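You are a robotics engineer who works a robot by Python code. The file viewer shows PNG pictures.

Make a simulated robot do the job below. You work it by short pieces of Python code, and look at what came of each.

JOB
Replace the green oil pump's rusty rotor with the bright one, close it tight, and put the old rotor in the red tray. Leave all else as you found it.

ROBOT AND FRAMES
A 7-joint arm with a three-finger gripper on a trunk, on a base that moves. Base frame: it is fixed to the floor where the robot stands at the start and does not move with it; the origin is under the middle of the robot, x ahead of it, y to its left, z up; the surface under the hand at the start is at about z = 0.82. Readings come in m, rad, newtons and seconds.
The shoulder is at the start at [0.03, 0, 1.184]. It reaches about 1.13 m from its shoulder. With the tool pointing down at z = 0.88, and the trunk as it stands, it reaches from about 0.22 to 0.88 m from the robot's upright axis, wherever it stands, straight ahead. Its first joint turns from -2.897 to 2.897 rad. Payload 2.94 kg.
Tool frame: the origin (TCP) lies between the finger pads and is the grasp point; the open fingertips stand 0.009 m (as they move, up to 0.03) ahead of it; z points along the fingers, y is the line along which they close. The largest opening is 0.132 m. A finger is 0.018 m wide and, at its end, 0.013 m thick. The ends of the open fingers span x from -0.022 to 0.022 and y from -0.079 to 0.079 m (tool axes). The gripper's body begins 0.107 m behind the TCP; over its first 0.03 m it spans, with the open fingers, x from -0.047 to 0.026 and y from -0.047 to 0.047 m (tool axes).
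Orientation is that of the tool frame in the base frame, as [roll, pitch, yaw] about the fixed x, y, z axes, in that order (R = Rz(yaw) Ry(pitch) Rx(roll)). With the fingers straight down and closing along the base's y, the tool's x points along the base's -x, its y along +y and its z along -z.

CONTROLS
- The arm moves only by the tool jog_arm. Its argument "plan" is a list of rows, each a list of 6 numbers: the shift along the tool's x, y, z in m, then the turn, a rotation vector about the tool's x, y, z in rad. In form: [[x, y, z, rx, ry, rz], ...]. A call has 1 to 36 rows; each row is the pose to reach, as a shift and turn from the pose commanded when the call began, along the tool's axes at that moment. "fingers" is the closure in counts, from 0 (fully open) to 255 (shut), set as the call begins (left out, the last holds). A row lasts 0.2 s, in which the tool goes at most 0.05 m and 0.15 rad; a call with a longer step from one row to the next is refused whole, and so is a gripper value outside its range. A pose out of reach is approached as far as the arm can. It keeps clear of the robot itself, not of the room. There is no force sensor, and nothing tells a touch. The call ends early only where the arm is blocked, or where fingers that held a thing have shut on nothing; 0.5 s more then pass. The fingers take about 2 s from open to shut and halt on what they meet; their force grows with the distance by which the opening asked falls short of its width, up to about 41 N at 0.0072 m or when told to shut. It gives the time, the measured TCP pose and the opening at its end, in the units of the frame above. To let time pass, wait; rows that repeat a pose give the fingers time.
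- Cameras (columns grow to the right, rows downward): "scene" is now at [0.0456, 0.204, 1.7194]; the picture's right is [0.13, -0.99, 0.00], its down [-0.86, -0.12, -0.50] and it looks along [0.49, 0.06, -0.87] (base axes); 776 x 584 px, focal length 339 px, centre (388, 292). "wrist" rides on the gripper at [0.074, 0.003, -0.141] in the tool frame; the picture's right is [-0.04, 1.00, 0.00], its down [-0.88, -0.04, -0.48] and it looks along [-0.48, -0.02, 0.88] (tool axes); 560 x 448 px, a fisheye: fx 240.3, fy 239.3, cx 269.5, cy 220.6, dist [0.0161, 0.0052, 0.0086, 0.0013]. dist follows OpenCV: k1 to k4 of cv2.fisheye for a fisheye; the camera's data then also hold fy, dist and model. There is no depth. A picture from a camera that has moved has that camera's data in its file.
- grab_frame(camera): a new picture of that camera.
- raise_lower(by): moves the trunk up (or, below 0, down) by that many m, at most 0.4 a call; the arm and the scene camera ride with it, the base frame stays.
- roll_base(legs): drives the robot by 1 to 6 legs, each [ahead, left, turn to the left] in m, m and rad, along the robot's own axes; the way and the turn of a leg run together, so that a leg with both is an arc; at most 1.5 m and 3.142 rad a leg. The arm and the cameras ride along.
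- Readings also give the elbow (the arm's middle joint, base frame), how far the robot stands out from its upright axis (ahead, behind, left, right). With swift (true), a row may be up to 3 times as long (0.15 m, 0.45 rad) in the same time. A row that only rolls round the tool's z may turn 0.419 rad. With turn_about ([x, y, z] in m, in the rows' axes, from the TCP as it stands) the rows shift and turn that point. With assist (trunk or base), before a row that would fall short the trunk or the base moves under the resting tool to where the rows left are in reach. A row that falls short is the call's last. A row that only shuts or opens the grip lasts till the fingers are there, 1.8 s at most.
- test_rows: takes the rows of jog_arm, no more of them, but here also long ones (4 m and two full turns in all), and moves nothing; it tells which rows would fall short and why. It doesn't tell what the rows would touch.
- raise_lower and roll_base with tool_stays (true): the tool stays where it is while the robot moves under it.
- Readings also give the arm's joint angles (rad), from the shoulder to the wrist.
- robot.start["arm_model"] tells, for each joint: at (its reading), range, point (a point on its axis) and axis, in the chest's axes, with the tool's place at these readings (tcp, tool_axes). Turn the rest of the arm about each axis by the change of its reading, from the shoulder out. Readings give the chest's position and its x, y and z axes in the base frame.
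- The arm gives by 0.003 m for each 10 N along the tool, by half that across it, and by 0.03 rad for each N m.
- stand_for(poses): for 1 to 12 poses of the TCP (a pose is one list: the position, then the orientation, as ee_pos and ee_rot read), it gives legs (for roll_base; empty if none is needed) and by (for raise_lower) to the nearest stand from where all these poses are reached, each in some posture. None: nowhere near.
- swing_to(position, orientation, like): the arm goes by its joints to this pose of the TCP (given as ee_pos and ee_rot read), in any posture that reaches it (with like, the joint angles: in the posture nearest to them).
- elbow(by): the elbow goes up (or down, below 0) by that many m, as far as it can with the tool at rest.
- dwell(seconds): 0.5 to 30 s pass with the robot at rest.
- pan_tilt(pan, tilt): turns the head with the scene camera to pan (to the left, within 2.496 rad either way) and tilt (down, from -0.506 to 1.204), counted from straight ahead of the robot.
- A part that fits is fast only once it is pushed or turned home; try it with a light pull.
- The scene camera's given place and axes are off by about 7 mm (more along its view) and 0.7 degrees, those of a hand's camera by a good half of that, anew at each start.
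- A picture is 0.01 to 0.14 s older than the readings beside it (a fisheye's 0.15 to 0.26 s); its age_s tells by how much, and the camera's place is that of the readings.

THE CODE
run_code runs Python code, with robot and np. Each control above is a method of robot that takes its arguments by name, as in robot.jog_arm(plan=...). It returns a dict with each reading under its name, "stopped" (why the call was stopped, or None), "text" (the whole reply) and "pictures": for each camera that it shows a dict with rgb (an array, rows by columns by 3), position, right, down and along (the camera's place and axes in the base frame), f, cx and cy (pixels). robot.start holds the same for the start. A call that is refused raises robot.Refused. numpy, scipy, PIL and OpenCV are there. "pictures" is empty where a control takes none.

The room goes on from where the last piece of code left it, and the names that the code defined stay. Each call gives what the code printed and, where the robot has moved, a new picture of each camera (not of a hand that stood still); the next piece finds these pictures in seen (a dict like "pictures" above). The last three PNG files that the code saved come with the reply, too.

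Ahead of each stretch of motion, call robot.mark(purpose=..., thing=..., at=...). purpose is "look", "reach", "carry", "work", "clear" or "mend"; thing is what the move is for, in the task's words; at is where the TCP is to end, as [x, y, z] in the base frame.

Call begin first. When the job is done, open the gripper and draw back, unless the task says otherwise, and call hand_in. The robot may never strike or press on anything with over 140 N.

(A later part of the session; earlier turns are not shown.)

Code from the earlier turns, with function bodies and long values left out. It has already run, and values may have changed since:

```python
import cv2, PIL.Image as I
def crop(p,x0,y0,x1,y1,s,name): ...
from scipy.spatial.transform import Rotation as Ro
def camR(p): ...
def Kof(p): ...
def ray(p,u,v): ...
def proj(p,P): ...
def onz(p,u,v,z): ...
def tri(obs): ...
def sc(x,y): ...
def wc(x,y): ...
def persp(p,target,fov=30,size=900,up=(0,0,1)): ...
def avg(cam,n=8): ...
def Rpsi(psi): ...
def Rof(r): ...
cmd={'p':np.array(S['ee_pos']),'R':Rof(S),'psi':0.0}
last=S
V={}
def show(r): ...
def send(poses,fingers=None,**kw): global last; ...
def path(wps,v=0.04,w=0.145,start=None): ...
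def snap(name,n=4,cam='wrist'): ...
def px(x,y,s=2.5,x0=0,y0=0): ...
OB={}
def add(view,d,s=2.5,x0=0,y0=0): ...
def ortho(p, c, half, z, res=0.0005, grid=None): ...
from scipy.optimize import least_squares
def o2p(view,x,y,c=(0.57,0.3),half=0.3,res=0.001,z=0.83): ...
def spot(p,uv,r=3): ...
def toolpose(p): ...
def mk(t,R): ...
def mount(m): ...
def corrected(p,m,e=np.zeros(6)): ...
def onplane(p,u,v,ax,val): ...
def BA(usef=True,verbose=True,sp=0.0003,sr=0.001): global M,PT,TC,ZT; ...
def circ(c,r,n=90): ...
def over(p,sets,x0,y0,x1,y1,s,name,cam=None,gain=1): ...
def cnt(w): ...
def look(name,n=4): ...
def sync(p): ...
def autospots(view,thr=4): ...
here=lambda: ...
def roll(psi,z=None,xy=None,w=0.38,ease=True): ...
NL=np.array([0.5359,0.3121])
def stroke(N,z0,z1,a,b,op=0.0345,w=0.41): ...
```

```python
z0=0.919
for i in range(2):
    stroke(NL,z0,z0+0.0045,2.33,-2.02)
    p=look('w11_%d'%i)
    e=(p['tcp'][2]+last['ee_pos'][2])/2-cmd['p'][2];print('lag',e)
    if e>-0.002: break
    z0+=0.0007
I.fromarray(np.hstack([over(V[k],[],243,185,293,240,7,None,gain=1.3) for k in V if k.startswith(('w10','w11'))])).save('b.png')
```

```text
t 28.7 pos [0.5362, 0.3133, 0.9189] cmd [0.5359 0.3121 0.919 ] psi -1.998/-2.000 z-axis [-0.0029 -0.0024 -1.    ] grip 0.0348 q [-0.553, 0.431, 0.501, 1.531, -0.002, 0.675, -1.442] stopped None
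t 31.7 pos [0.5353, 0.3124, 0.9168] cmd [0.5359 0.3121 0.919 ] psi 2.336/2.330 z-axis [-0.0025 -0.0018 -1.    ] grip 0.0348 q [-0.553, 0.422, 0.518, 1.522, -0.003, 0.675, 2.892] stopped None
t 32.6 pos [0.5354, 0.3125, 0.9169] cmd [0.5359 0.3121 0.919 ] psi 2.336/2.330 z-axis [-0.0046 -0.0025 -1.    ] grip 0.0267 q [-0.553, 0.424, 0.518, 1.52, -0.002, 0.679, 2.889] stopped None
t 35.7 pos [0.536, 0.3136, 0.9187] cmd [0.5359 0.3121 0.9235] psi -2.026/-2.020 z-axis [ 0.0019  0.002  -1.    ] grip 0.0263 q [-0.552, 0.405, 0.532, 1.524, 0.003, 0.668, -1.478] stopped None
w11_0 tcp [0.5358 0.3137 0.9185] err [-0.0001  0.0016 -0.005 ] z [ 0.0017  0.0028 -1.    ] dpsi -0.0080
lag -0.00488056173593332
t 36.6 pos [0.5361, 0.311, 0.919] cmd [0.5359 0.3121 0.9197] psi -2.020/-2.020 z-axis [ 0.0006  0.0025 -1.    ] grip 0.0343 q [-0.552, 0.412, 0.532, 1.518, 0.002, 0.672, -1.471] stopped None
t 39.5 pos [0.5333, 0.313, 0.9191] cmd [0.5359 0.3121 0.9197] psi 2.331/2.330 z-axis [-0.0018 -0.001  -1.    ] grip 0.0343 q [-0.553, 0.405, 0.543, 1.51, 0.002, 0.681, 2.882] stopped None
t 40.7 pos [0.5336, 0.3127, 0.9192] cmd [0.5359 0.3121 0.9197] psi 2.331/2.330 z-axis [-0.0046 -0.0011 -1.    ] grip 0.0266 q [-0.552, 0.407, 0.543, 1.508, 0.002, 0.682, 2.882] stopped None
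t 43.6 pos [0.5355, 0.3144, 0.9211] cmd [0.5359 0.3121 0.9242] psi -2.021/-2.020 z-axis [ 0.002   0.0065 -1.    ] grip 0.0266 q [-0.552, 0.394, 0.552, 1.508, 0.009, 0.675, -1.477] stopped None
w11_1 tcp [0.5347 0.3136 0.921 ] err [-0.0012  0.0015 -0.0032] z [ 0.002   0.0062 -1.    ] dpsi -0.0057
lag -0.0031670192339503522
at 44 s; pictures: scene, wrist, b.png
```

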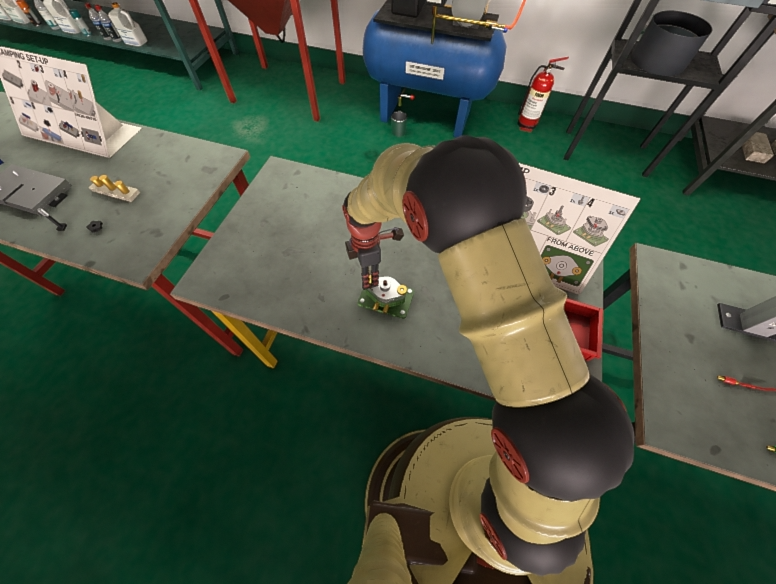

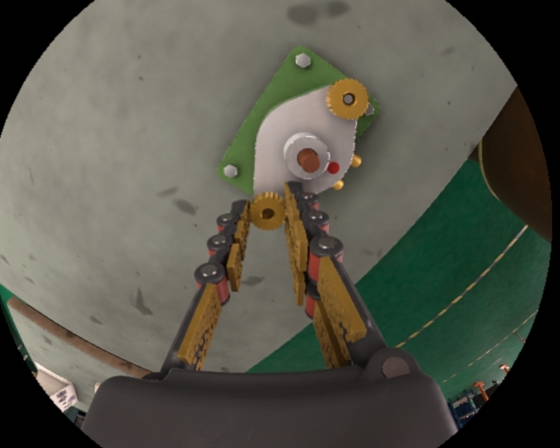

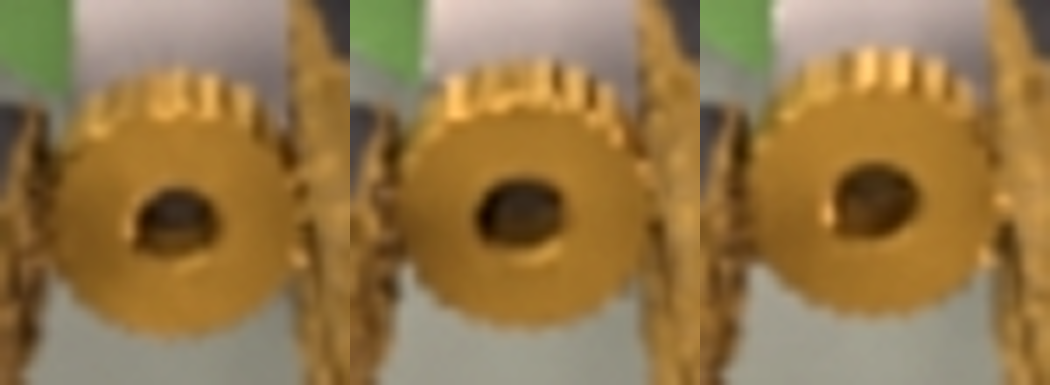

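```python
send(path([((0.5355,0.3132,0.927),-2.02,0.002)]))
p=look('w12')
I.fromarray(np.hstack([over(V[k],[],215,130,345,240,5,None,gain=1.3) for k in('w11_1','w12')])).save('b.png')
```

```text
t 44.1 pos [0.5355, 0.3145, 0.9211] cmd [0.5355 0.3132 0.927 ] psi -2.022/-2.020 z-axis [ 0.0006  0.0047 -1.    ] grip 0.0266 q [-0.552, 0.394, 0.552, 1.51, 0.009, 0.675, -1.477] stopped None
w12 tcp [0.5348 0.3137 0.921 ] err [-0.0007  0.0005 -0.006 ] z [ 0.0017  0.0058 -1.    ] dpsi -0.0061
at 44 s; pictures: scene, wrist, b.png
```

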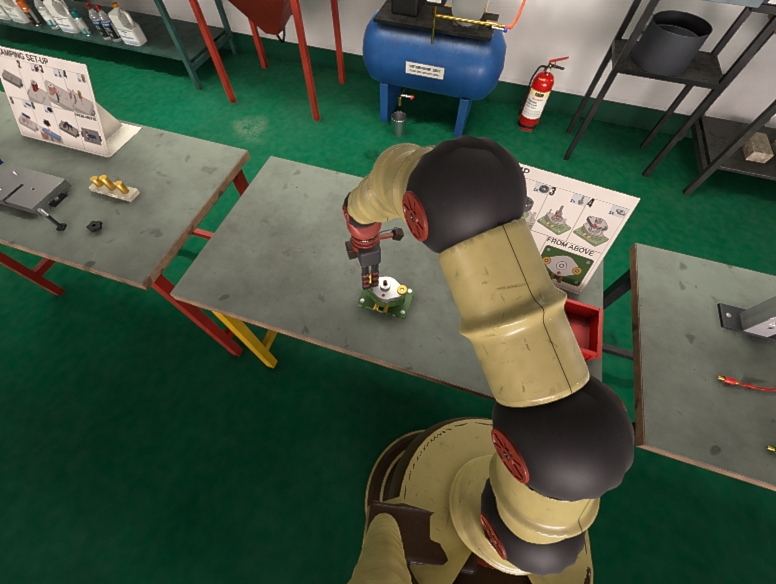

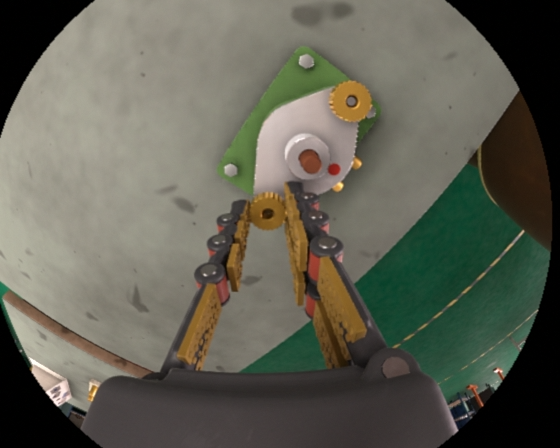

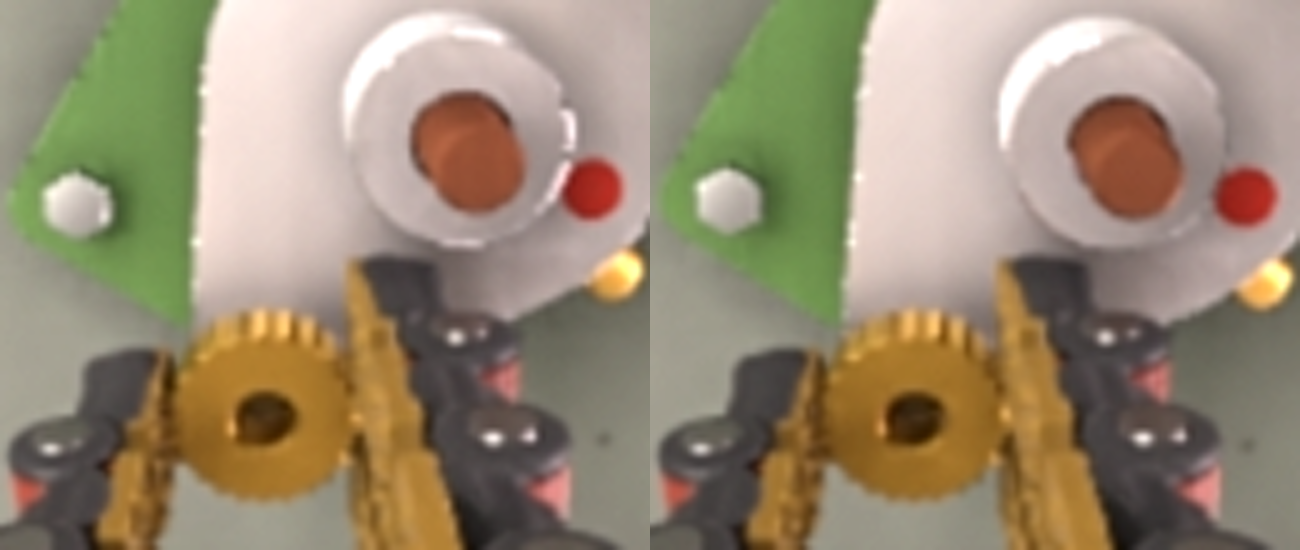

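```python
z0=0.9215;NL=np.array([0.5360,0.3122])
for i in range(3):
    stroke(NL,z0,z0+0.006,2.35,-2.05)
    p=look('w13_%d'%i)
    e=(p['tcp'][2]+last['ee_pos'][2])/2-cmd['p'][2];print('lag',e)
    if e>-0.0028: break
    z0+=0.0009
I.fromarray(np.hstack([over(V[k],[],243,175,293,240,7,None,gain=1.3) for k in V if k.startswith(('w12','w13'))])).save('b.png')
```

```text
t 45.1 pos [0.5358, 0.3125, 0.9198] cmd [0.536  0.3122 0.9215] psi -2.017/-2.020 z-axis [ 0.0021 -0.0034 -1.    ] grip 0.0347 q [-0.553, 0.401, 0.55, 1.503, 0.0, 0.681, -1.464] stopped None
t 48.1 pos [0.5362, 0.3138, 0.9218] cmd [0.536  0.3122 0.9215] psi 2.352/2.350 z-axis [ 0.0011  0.0003 -1.    ] grip 0.0347 q [-0.553, 0.396, 0.559, 1.497, 0.0, 0.684, 2.902] stopped None
t 49.3 pos [0.5361, 0.3139, 0.922] cmd [0.536  0.3122 0.9215] psi 2.352/2.350 z-axis [ 0.0025 -0.0011 -1.    ] grip 0.0264 q [-0.553, 0.394, 0.559, 1.497, -0.002, 0.682, 2.904] stopped None
t 52.2 pos [0.5354, 0.3121, 0.9279] cmd [0.536  0.3122 0.9275] psi -2.053/-2.050 z-axis [ 0.0018 -0.0025 -1.    ] grip 0.0264 q [-0.553, 0.384, 0.56, 1.494, -0.003, 0.696, -1.496] stopped None
w13_0 tcp [0.5358 0.3129 0.9265] err [-0.0002  0.0007 -0.001 ] z [ 0.0029 -0.001  -1.    ] dpsi -0.0037
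lag -0.00027895135952260564
at 52 s; pictures: scene, wrist, b.png
```

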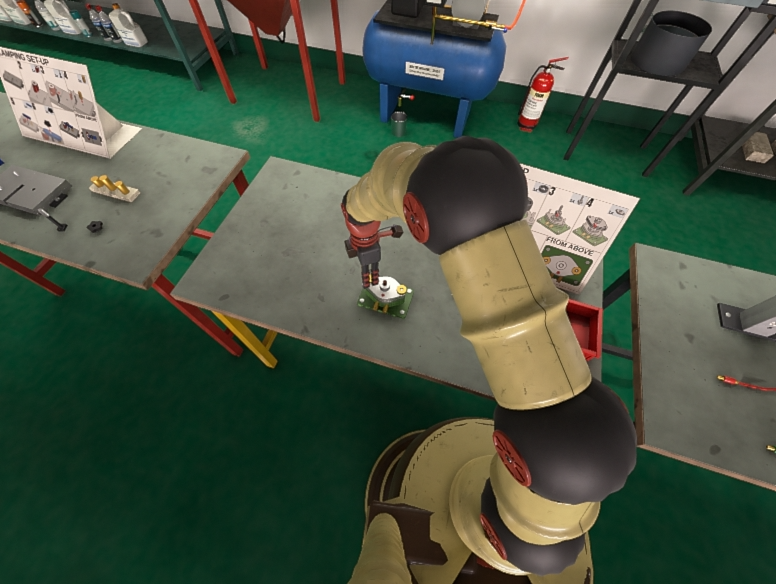

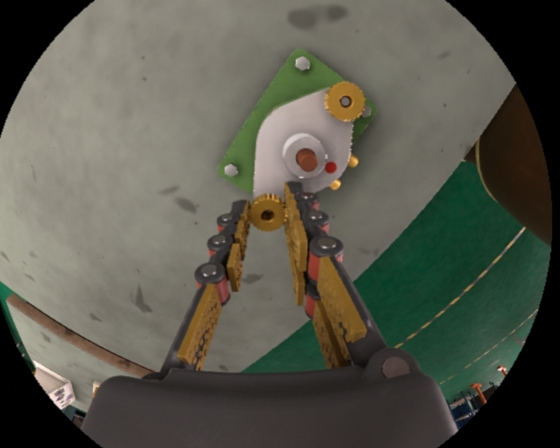

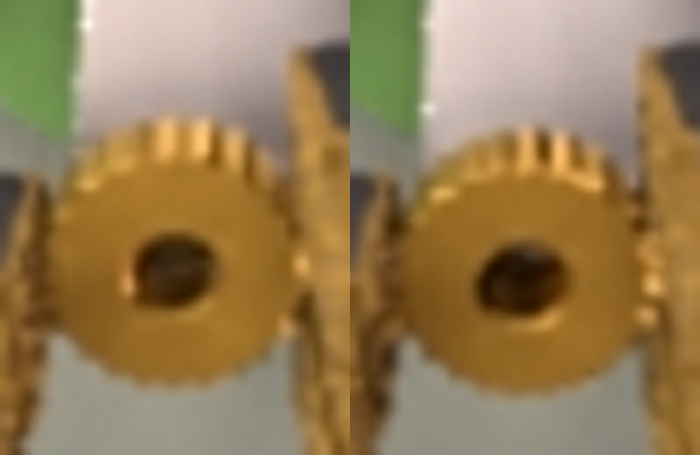

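```python
PL=np.array([0.53,0.41])
robot.mark(purpose='carry',thing="the left thumb nut, to the bench",at=[*PL,0.853])
send(path([((*NL,0.945),-2.05,0.01),((0.535,0.33,0.955),-1.95),((0.531,0.385,0.935),-1.66),((*PL,0.89),-1.4),((*PL,0.862),-1.3),((*PL,0.853),-1.3,0.004)]))
p=look('w14');crop(p,160,20,400,280,4.5,'a.png')
```

```text
t 53.6 pos [0.5312, 0.377, 0.9373] cmd [0.53  0.41  0.853] psi -1.700/-1.300 z-axis [ 0.0016  0.0002 -1.    ] grip 0.0166 q [-0.646, 0.443, 0.522, 1.41, 0.0, 0.759, -1.054] stopped stopped in row 5: the held thing left the tool; the commanded pose is now the measured one
time: 53.6
ee_pos: [0.5312, 0.377, 0.9373]
ee_rot: [-3.14, 0.0, -1.442]
grip_width: 0.0166
joint angles: [-0.646, 0.443, 0.522, 1.41, 0.0, 0.759, -1.054]
elbow: [0.2714, 0.1853, 1.4788]
joints allow a turn about the tool's z of: [4.014, -1.92]
trunk travel left (down, up): [-0.248, 0.292]
robot x, y, heading: [0.0009, -0.0031, 0.0]
stands out: [0.597, 0.27, 0.441, 0.27]
chest position: [0.0055, 0.0041, 1.1832]
chest axes: [[1.0, -0.0001, -0.0045], [0.0001, 1.0, -0.0036], [0.0045, 0.0036, 1.0]]
head pan, tilt: [0.133, 1.049]
stopped in row 5: the held thing left the tool; the commanded pose is now the measured one
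w14 tcp [0.5311 0.3787 0.9365] err [ 0.0011 -0.0313  0.0835] z [ 0.0022  0.0012 -1.    ] dpsi -0.4014
at 55 s; pictures: scene, wrist, a.png
```

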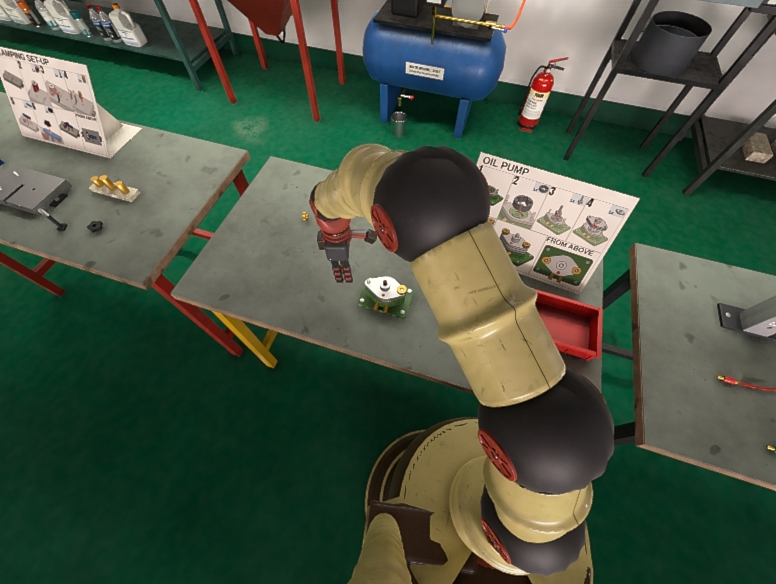

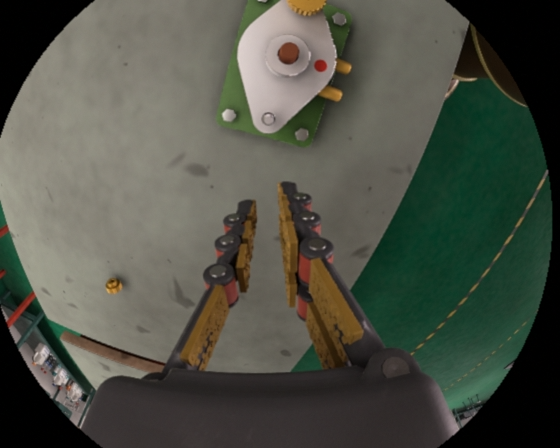

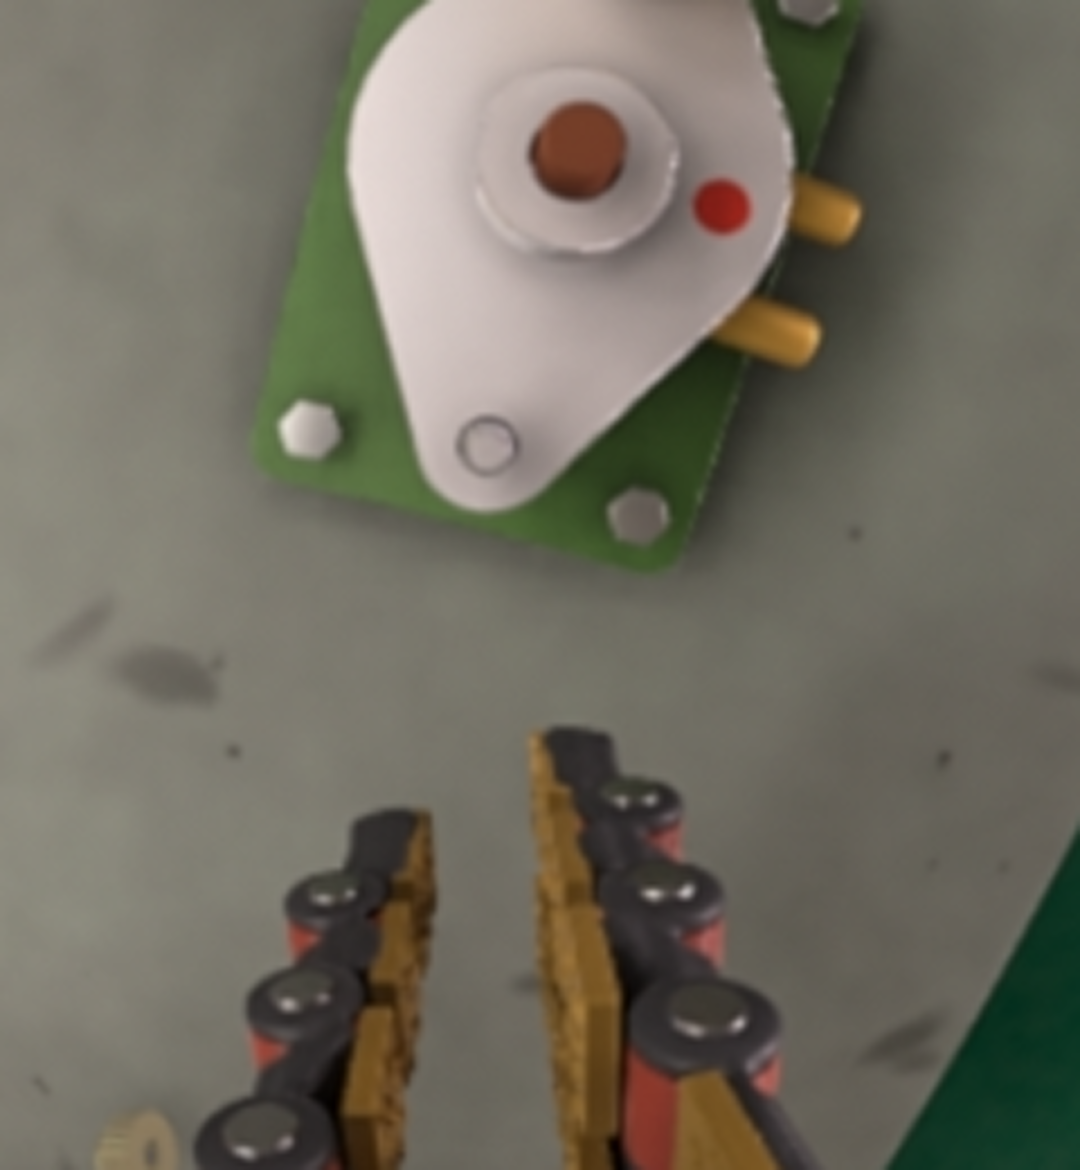

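```python
sv=dict(seen)
a=snap('s15',1,'scene');b=look('w15',1)
crop(a,160,130,460,340,4,'a.png');crop(b,0,0,560,448,2,'b.png');crop(sv['wrist'],80,250,150,320,10,'c.png')
print(onz(a,305,216,0.83),onz(b,114,286,0.83))
```

```text
w15 tcp [0.531  0.3787 0.9365] err [ 0.001  -0.0313  0.0835] z [ 0.0021  0.0012 -1.    ] dpsi -0.4015
[0.8096 0.5932 0.83  ] [0.7711 0.5771 0.83  ]
at 58 s; pictures: a.png, b.png, c.png
```

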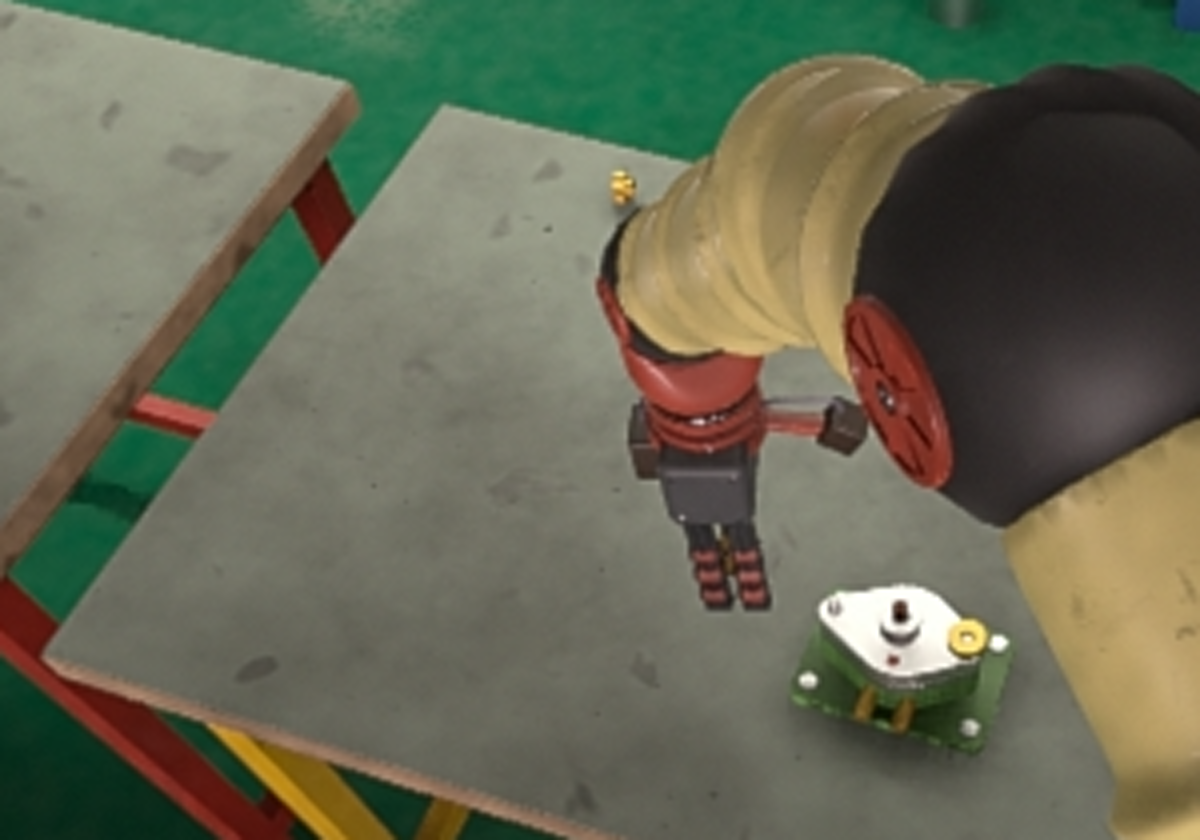

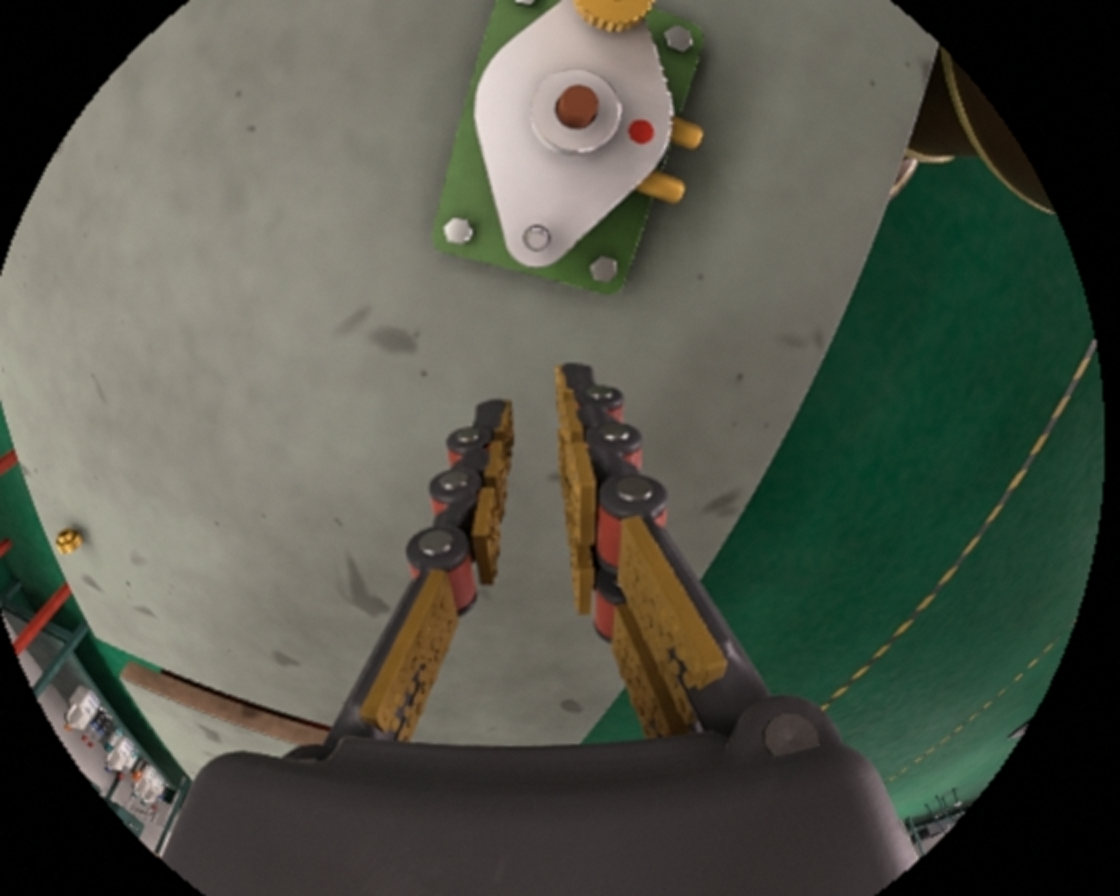

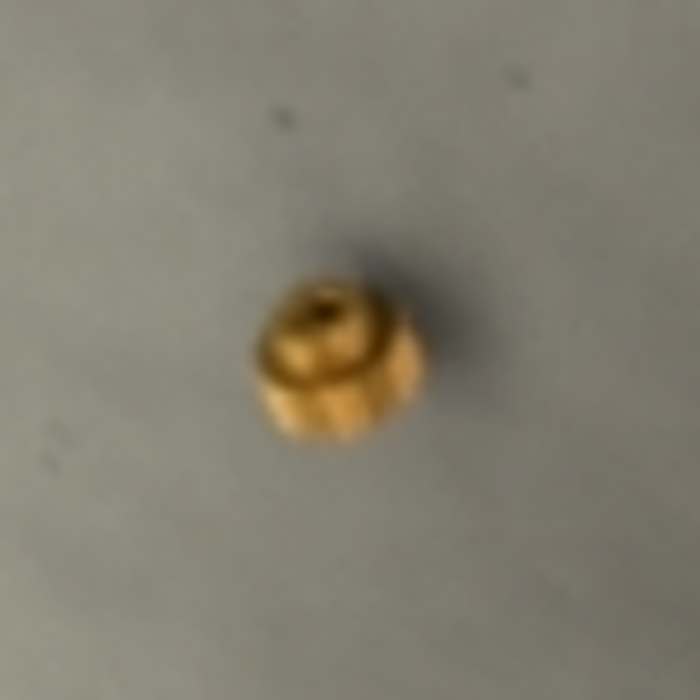

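```python
a2=snap('s16',4,'scene');b2=look('w16',4)
I.fromarray(np.hstack([over(V[k],[],295,157,335,197,12,None) for k in('s15','s16')])).save('a.png')
I.fromarray(np.hstack([over(V[k],[],14,250,54,290,12,None) for k in('w15','w16')])).save('b.png')
print(onz(a,315.2,176.5,0.831),onz(b,34,270,0.831))
for uv in [(271,156),(330,170),(171,295),(315,340)]: print(onz(a,*uv,0.817))
crop(a2,465,140,650,300,6,'c.png')
```

```text
w16 tcp [0.531  0.3787 0.9365] err [ 0.001  -0.0313  0.0835] z [ 0.0021  0.0012 -1.    ] dpsi -0.4015
[1.0032 0.6039 0.831 ] [0.9869 0.5845 0.831 ]
[1.1075 0.8105 0.817 ]
[1.0607 0.5623 0.817 ]
[0.4578 0.9221 0.817 ]
[0.3738 0.4546 0.817 ]
at 58 s; pictures: a.png, b.png, c.png
```

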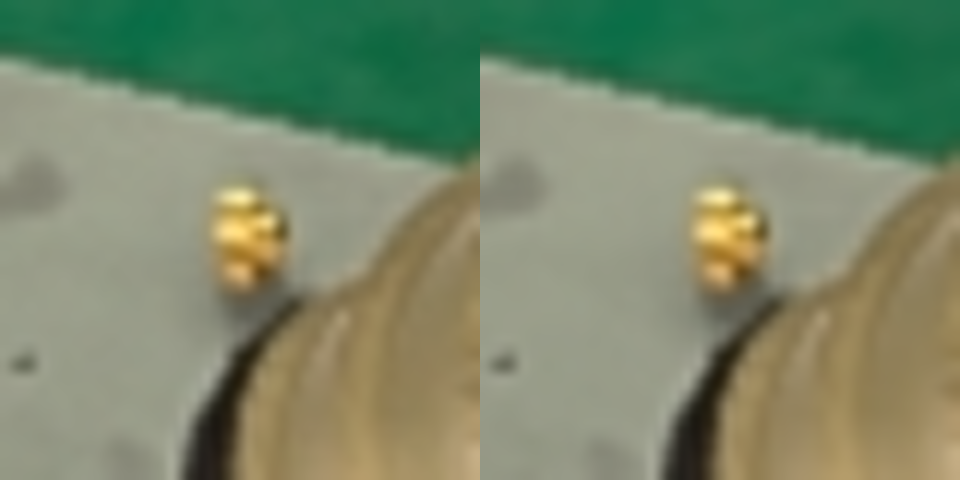

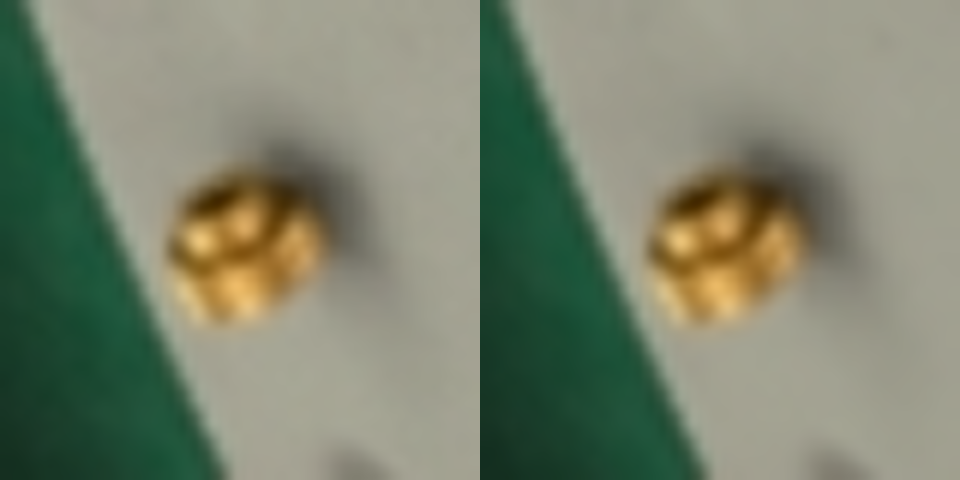

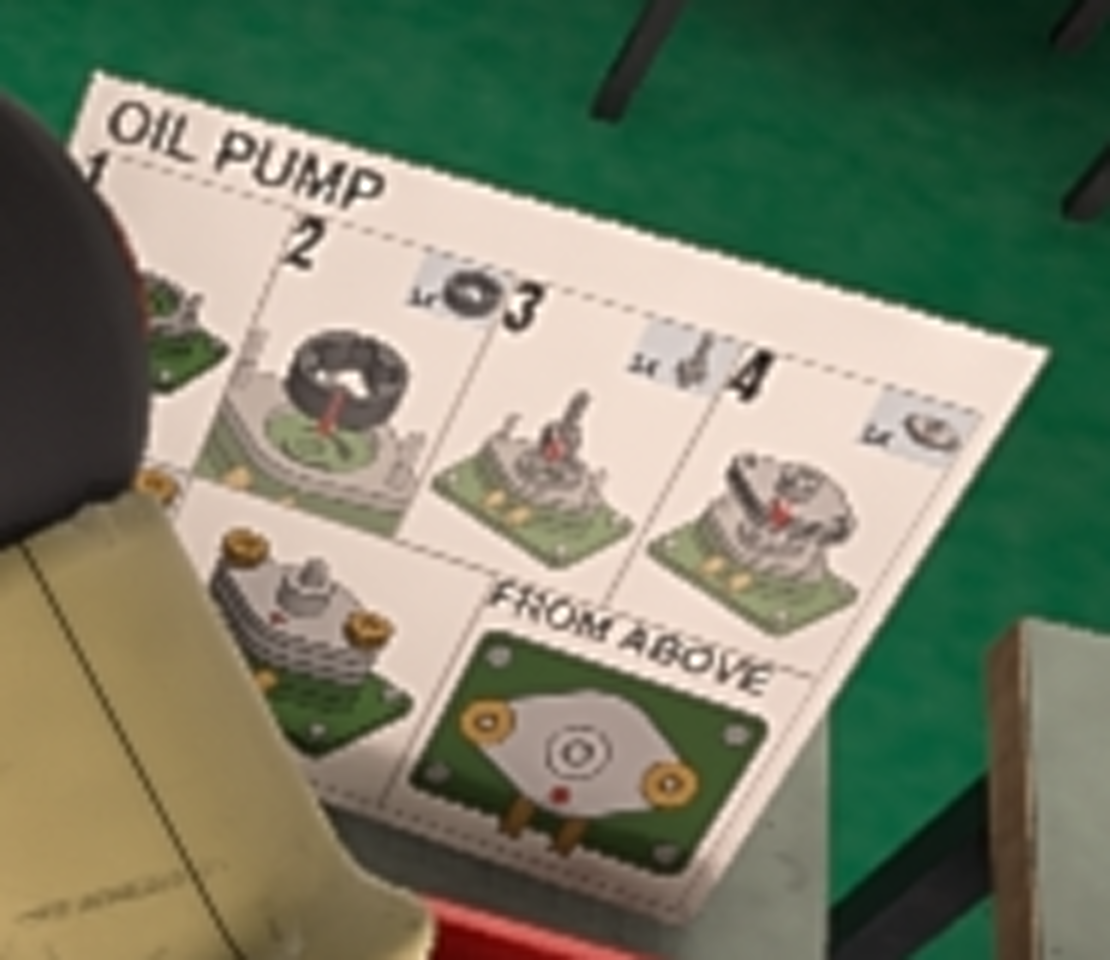

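```python
cmd.update(p=(V['w16']['tcp']+np.array(last['ee_pos']))/2,R=Ro.from_matrix([V['w16']['R'],Rof(last)]).mean().as_matrix(),psi=-1.70)
last=robot.dwell(seconds=0.5);show(last)
a2=snap('s17',4,'scene');b2=look('w17',4)
I.fromarray(np.hstack([over(V[k],[],295,157,335,197,12,None) for k in('s16','s17')])).save('a.png')
I.fromarray(np.hstack([over(V[k],[],14,250,54,290,12,None) for k in('w16','w17')])).save('b.png')
crop(b2,205,0,365,155,7,'c.png')
```

```text
t 58.4 pos [0.5311, 0.3774, 0.9362] cmd [0.5311 0.3778 0.9369] psi -1.700/-1.700 z-axis [ 0.0015  0.0012 -1.    ] grip 0.0166 q [-0.646, 0.443, 0.522, 1.41, 0.0, 0.756, -1.054] stopped None
w17 tcp [0.531  0.3787 0.9365] err [-0.0001  0.0008 -0.0004] z [ 0.0022  0.0012 -1.    ] dpsi -0.0015
at 58 s; pictures: scene, wrist, a.png, b.png, c.png
```

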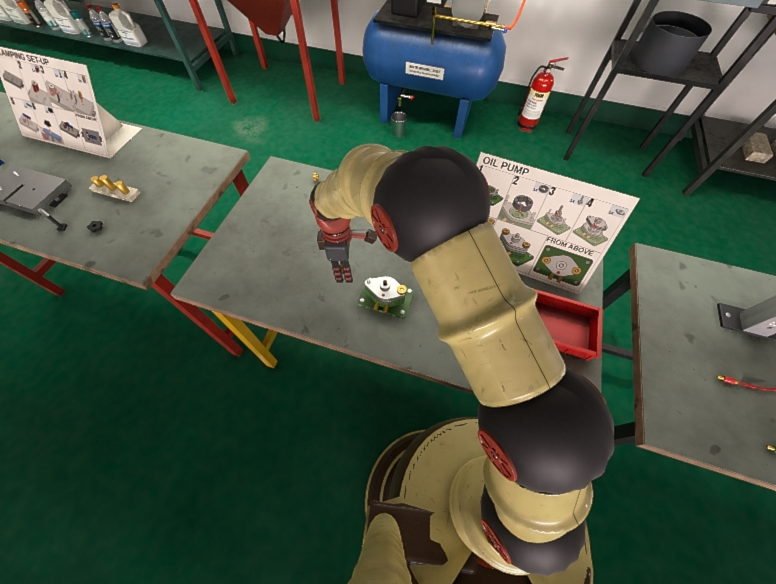

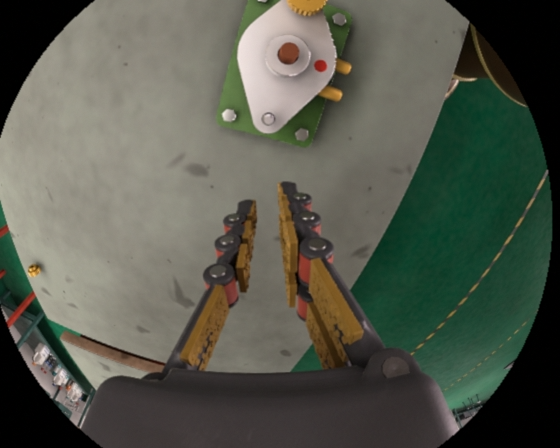

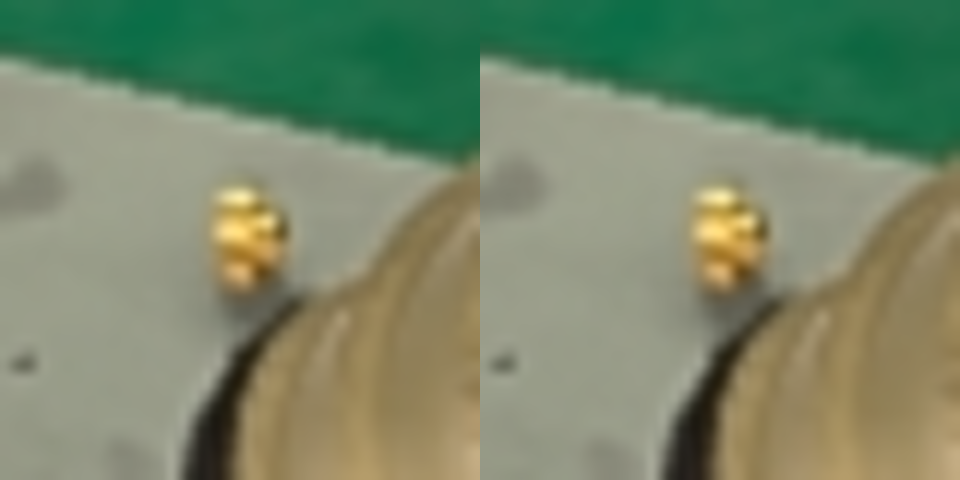

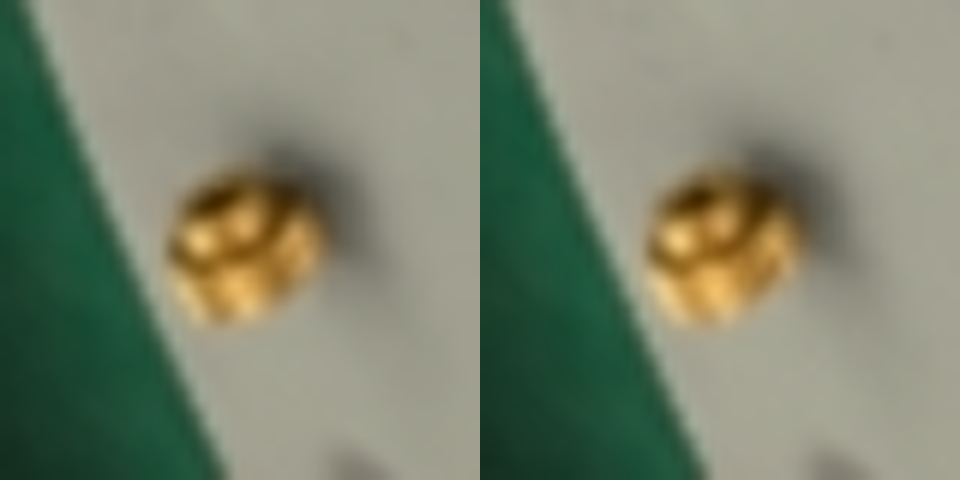

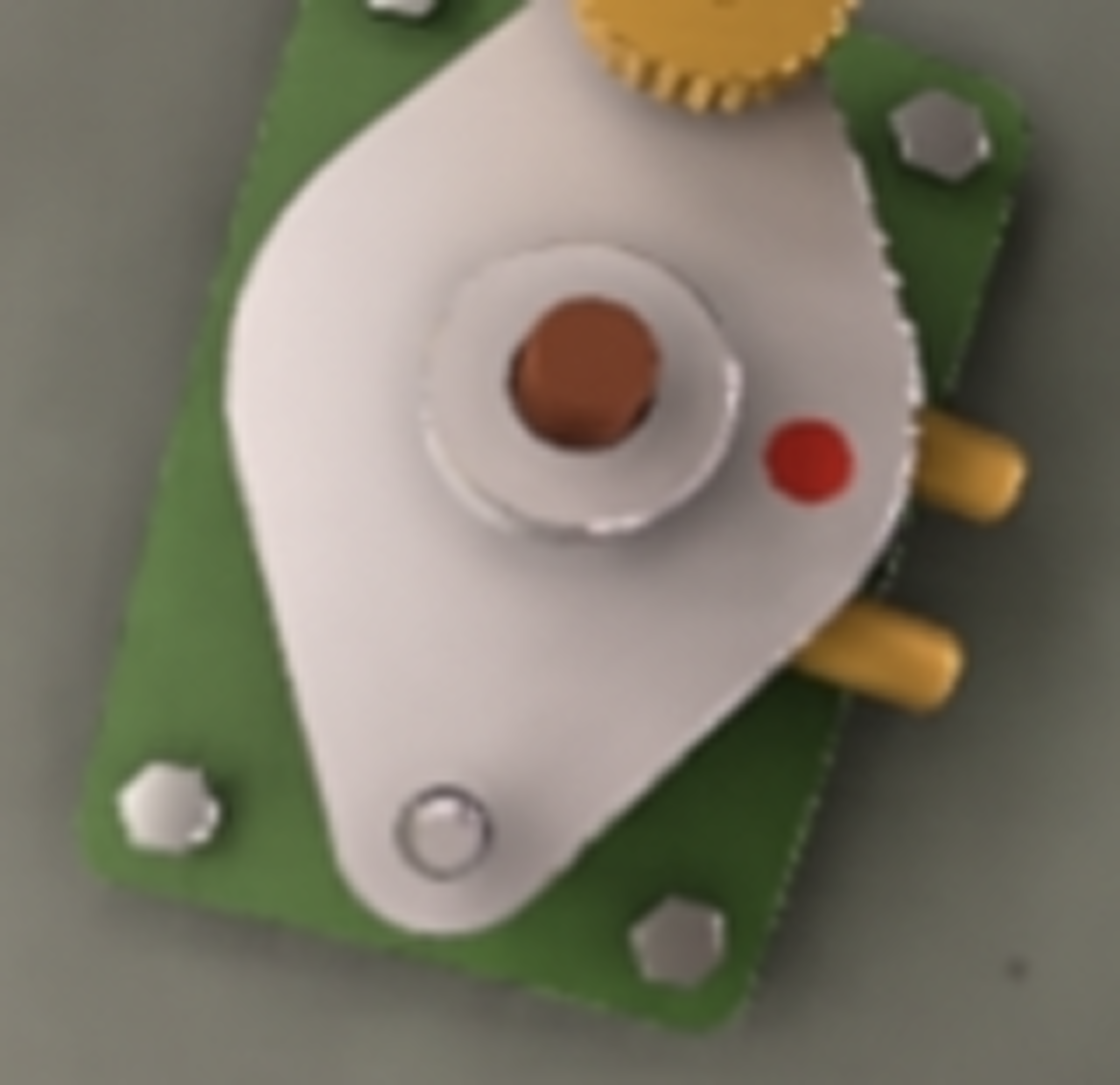

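```python
def blob(p,P,r,kind,tol=0.003):
    # radial edge search in the plane z=P[2]; returns pixel of the fitted centre
    a=p['rgb'].astype(np.float32)
    if kind=='bolt': g=-(a[...,1]-a[...,2])/(a[...,1]+15)
    elif kind=='red': g=(a[...,0]-a[...,1])/(a[...,0]+15)
    c=np.array(P,float);ang=np.linspace(0,2*np.pi,36,endpoint=False);D=np.stack([np.cos(ang),np.sin(ang),0*ang],1);rr=np.linspace(0.2*r,1.7*r,46)
    for it in range(4):
        uv=proj(p,c+rr[None,:,None]*D[:,None,:]).astype(np.float32)
        if uv.min()<1 or uv[...,0].max()>558 or uv[...,1].max()>446: return None
        s=cv2.remap(g,uv[...,0],uv[...,1],cv2.INTER_CUBIC);d=cv2.GaussianBlur(s[:,:-1]-s[:,1:],(9,1),2)
        e=rr[d.argmax(1)]+(rr[1]-rr[0])/2;A=np.c_[D[:,:2],np.ones(36)];w=np.ones(36)
        for j in range(5):
            x=np.linalg.lstsq(A*w[:,None],e*w,rcond=None)[0];res=e-A@x;w=1/np.sqrt(1+(res/0.0006)**2)
        c[:2]+=x[:2]
    if np.mean(np.abs(res)<0.001)<0.85 or abs(x[2]-r)>0.25*r or np.linalg.norm(c-P)>tol or (s[:,:8].mean()-s[:,-5:].mean())<0.15: return None
    return tuple(proj(p,c))
PT['boltNR']=onz(V['w17'],*px(940,136,7,205,0),0.8325);PT['boltFR']=PT['boltNR']+PT['boltFL']-PT['boltNL']
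def autolm(v,dot=False,tol=0.004):
    got=[]
    for k in ['boltNL','boltFL','boltNR','boltFR']+(['dot'] if dot else []):
        q=blob(V[v],PT[k],0.0045 if k=='dot' else 0.0063,'red' if k=='dot' else 'bolt',tol)
        OB.setdefault(k,{}).pop(v,None)
        if q: OB[k][v]=q;got.append(k)
    print(v,got,end=' ');autospots(v)
for v in ['w0','w1','w2','w3','w4','w7','w9','w12','w17']: autolm(v,True)
add('w17',{'nutL':(444,832),'shaft':(592,357)},7,205,0)
BA(sp=0.0006)
crop(V['w12'],280,70,385,190,9,'a.png')
```

```text
w0 ['boltNL', 'boltNR', 'dot'] w0 spots 6
w1 ['boltNL', 'boltFL', 'dot'] w1 spots 6
w2 ['boltNL', 'boltFL', 'dot'] w2 spots 7
w3 ['boltNL', 'boltFL', 'dot'] w3 spots 6
w4 ['boltNL', 'boltFL', 'dot'] w4 spots 6
w7 ['boltNL', 'boltFL', 'boltFR', 'dot'] w7 spots 7
w9 ['boltFL', 'boltFR', 'dot'] w9 spots 6
w12 ['boltFL', 'boltFR', 'dot'] w12 spots 6
w17 ['boltNL', 'boltFL', 'boltNR', 'dot'] w17 spots 5
cost 55.933440862148515 320 mount [ 0.0071  0.0013  0.0067 -0.0027 -0.0105 -0.0001] sd [0.0004 0.0002 0.0008 0.0007 0.001  0.0014] fing [ 0.0087 -0.0219 -0.0487 -0.0685  0.0664  0.8169  0.0685  0.9818] table 0.8169344137912031 0.0009227517431183936
w0 [-0.0002 -0.      0.0002  0.0001 -0.0002  0.0001] maxres 0.6
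w1 [ 0.0007  0.0002 -0.0009  0.     -0.0002  0.0009] maxres 0.24
w12 [ 0.0003 -0.0006 -0.0003 -0.0001  0.0001 -0.0013] maxres 0.21
w17 [-0.0007 -0.0006  0.0005 -0.0005  0.0001 -0.0004] maxres 0.63
w2 [ 0.      0.0002 -0.      0.      0.0003  0.0002] maxres 0.26
w3 [ 0.0003  0.0001  0.0004  0.0003  0.0003 -0.0002] maxres 0.77
w4 [-0.      0.0006 -0.0001  0.0001  0.0006  0.0006] maxres 0.16
w6 [ 0.0004  0.0023  0.0002  0.0003 -0.0001 -0.0003] maxres 0.27
w7 [-0.0005 -0.0009  0.0005 -0.0004 -0.0002  0.0002] maxres 0.29
w9 [-0.0003 -0.0004 -0.0006 -0.      0.0001 -0.0001] maxres 0.17
nutR [0.5174 0.2153 0.8951] [0.0005 0.0006 0.0012]
nutL [0.5356 0.3119 0.8945] [0.0003 0.0003 0.0009]
dot [0.5003 0.2657 0.8805] [0.0003 0.0003 0.0008]
shaft [0.5261 0.2643 0.913 ] [0.0003 0.0004 0.0008]
boltNR [0.4778 0.2068 0.8321] [0.0004 0.0006 0.0012]
boltNL [0.5009 0.3289 0.8315] [0.0003 0.0003 0.001 ]
boltFL [0.5741 0.3152 0.8317] [0.0003 0.0003 0.001 ]
hole [ 0.5716 -0.0393  0.8347] [0.0007 0.0017 0.0014]
boltFR [0.551  0.1924 0.8305] [0.0004 0.0006 0.0013]
at 58 s; pictures: a.png
```

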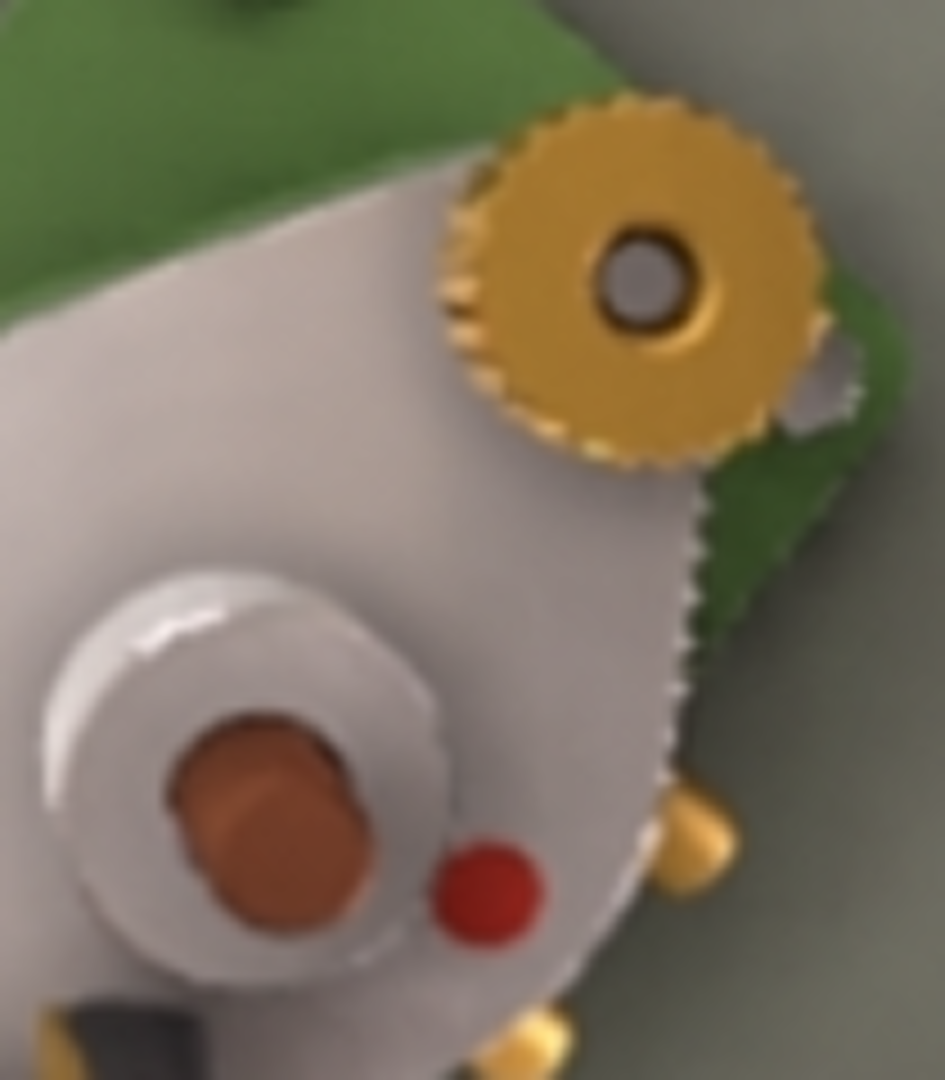

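```python
for k in OB: OB[k].pop('w6',None)
add('w12',{'nutR':(643,281),'shaft':(287,856)},9,280,70)
BA(sp=0.0006,verbose=False);print({k:PT[k] for k in('nutR','nutL','shaft')})
NR=PT['nutR'][:2].copy()
def pnp(v,extra=[],sp=0.0006,sr=0.001,srz=0.001):
    p=V[v];L=[(PT[k],o[v]) for k,o in OB.items() if v in o and k in PT]+extra
    X=np.array([l[0] for l in L]);U=np.array([l[1] for l in L])
    if len(L)<2: print('no landmarks');return p
    s=least_squares(lambda e:np.r_[e/[sp,sp,sp,sr,sr,srz],((proj(corrected(p,M,e),X)-U)/0.3).ravel()],np.zeros(6),x_scale=0.001,loss='soft_l1',f_scale=2)
    p.update(corrected(p,M,s.x));t,R=toolpose(p);p['tcp']=t+s.x[:3];p['R']=Ro.from_rotvec(s.x[3:]).as_matrix()@R;p['e']=s.x
    print(' pnp',len(L),'e',s.x,'res %.2f'%(np.abs(s.fun[6:]).max()*.3),'tcp',p['tcp'],'z',p['R'][:,2]);return p
def see(v,dot=False,**k):
    look(v);autolm(v,dot);return pnp(v,**k)
robot.mark(purpose='reach',thing="the pump's right thumb nut",at=[*NR,0.9145])
send(path([((0.529,0.345,0.957),-1.56),((0.519,0.23,0.96),-0.88),((*NR,0.947),-0.74),((*NR,0.9165),-0.74,0.016),((*NR,0.9145),-0.74)]),fingers=cnt(0.037))
p=see('w18',True)
over(p,[circ([*NR,0.8955],0.0137),[*p['tcp'][:2],0.8955]],205,150,365,310,7,'a.png')
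```

```text
cost 50.9809253167302 316 mount [ 0.0072  0.0013  0.0065 -0.0027 -0.0105 -0.0001] sd [0.0004 0.0002 0.0008 0.0007 0.001  0.0014] fing [ 0.0087 -0.0219 -0.0488 -0.0686  0.0665  0.8172  0.0686  0.9832] table 0.817222974530195 0.0009197997386273822
{'nutR': array([0.5175, 0.2155, 0.8953]), 'nutL': array([0.5357, 0.312 , 0.8948]), 'shaft': array([0.5264, 0.2642, 0.9129])}
t 60.7 pos [0.5182, 0.2139, 0.9145] cmd [0.5175 0.2155 0.9145] psi -0.737/-0.740 z-axis [-0.0017  0.0033 -1.    ] grip 0.0369 q [-0.412, 0.271, 0.632, 1.644, 0.007, 0.592, -0.332] stopped None
w18 tcp [0.5171 0.214  0.9137] err [-0.0004 -0.0015 -0.0008] z [-0.0029  0.0033 -1.    ] dpsi 0.0012
w18 ['boltNR'] w18 spots 3
 pnp 4 e [0.0002 0.0001 0.002  0.0002 0.0002 0.0005] res 0.42 tcp [0.5173 0.2141 0.9157] z [-0.0031  0.0036 -1.    ]
at 61 s; pictures: scene, wrist, a.png
```

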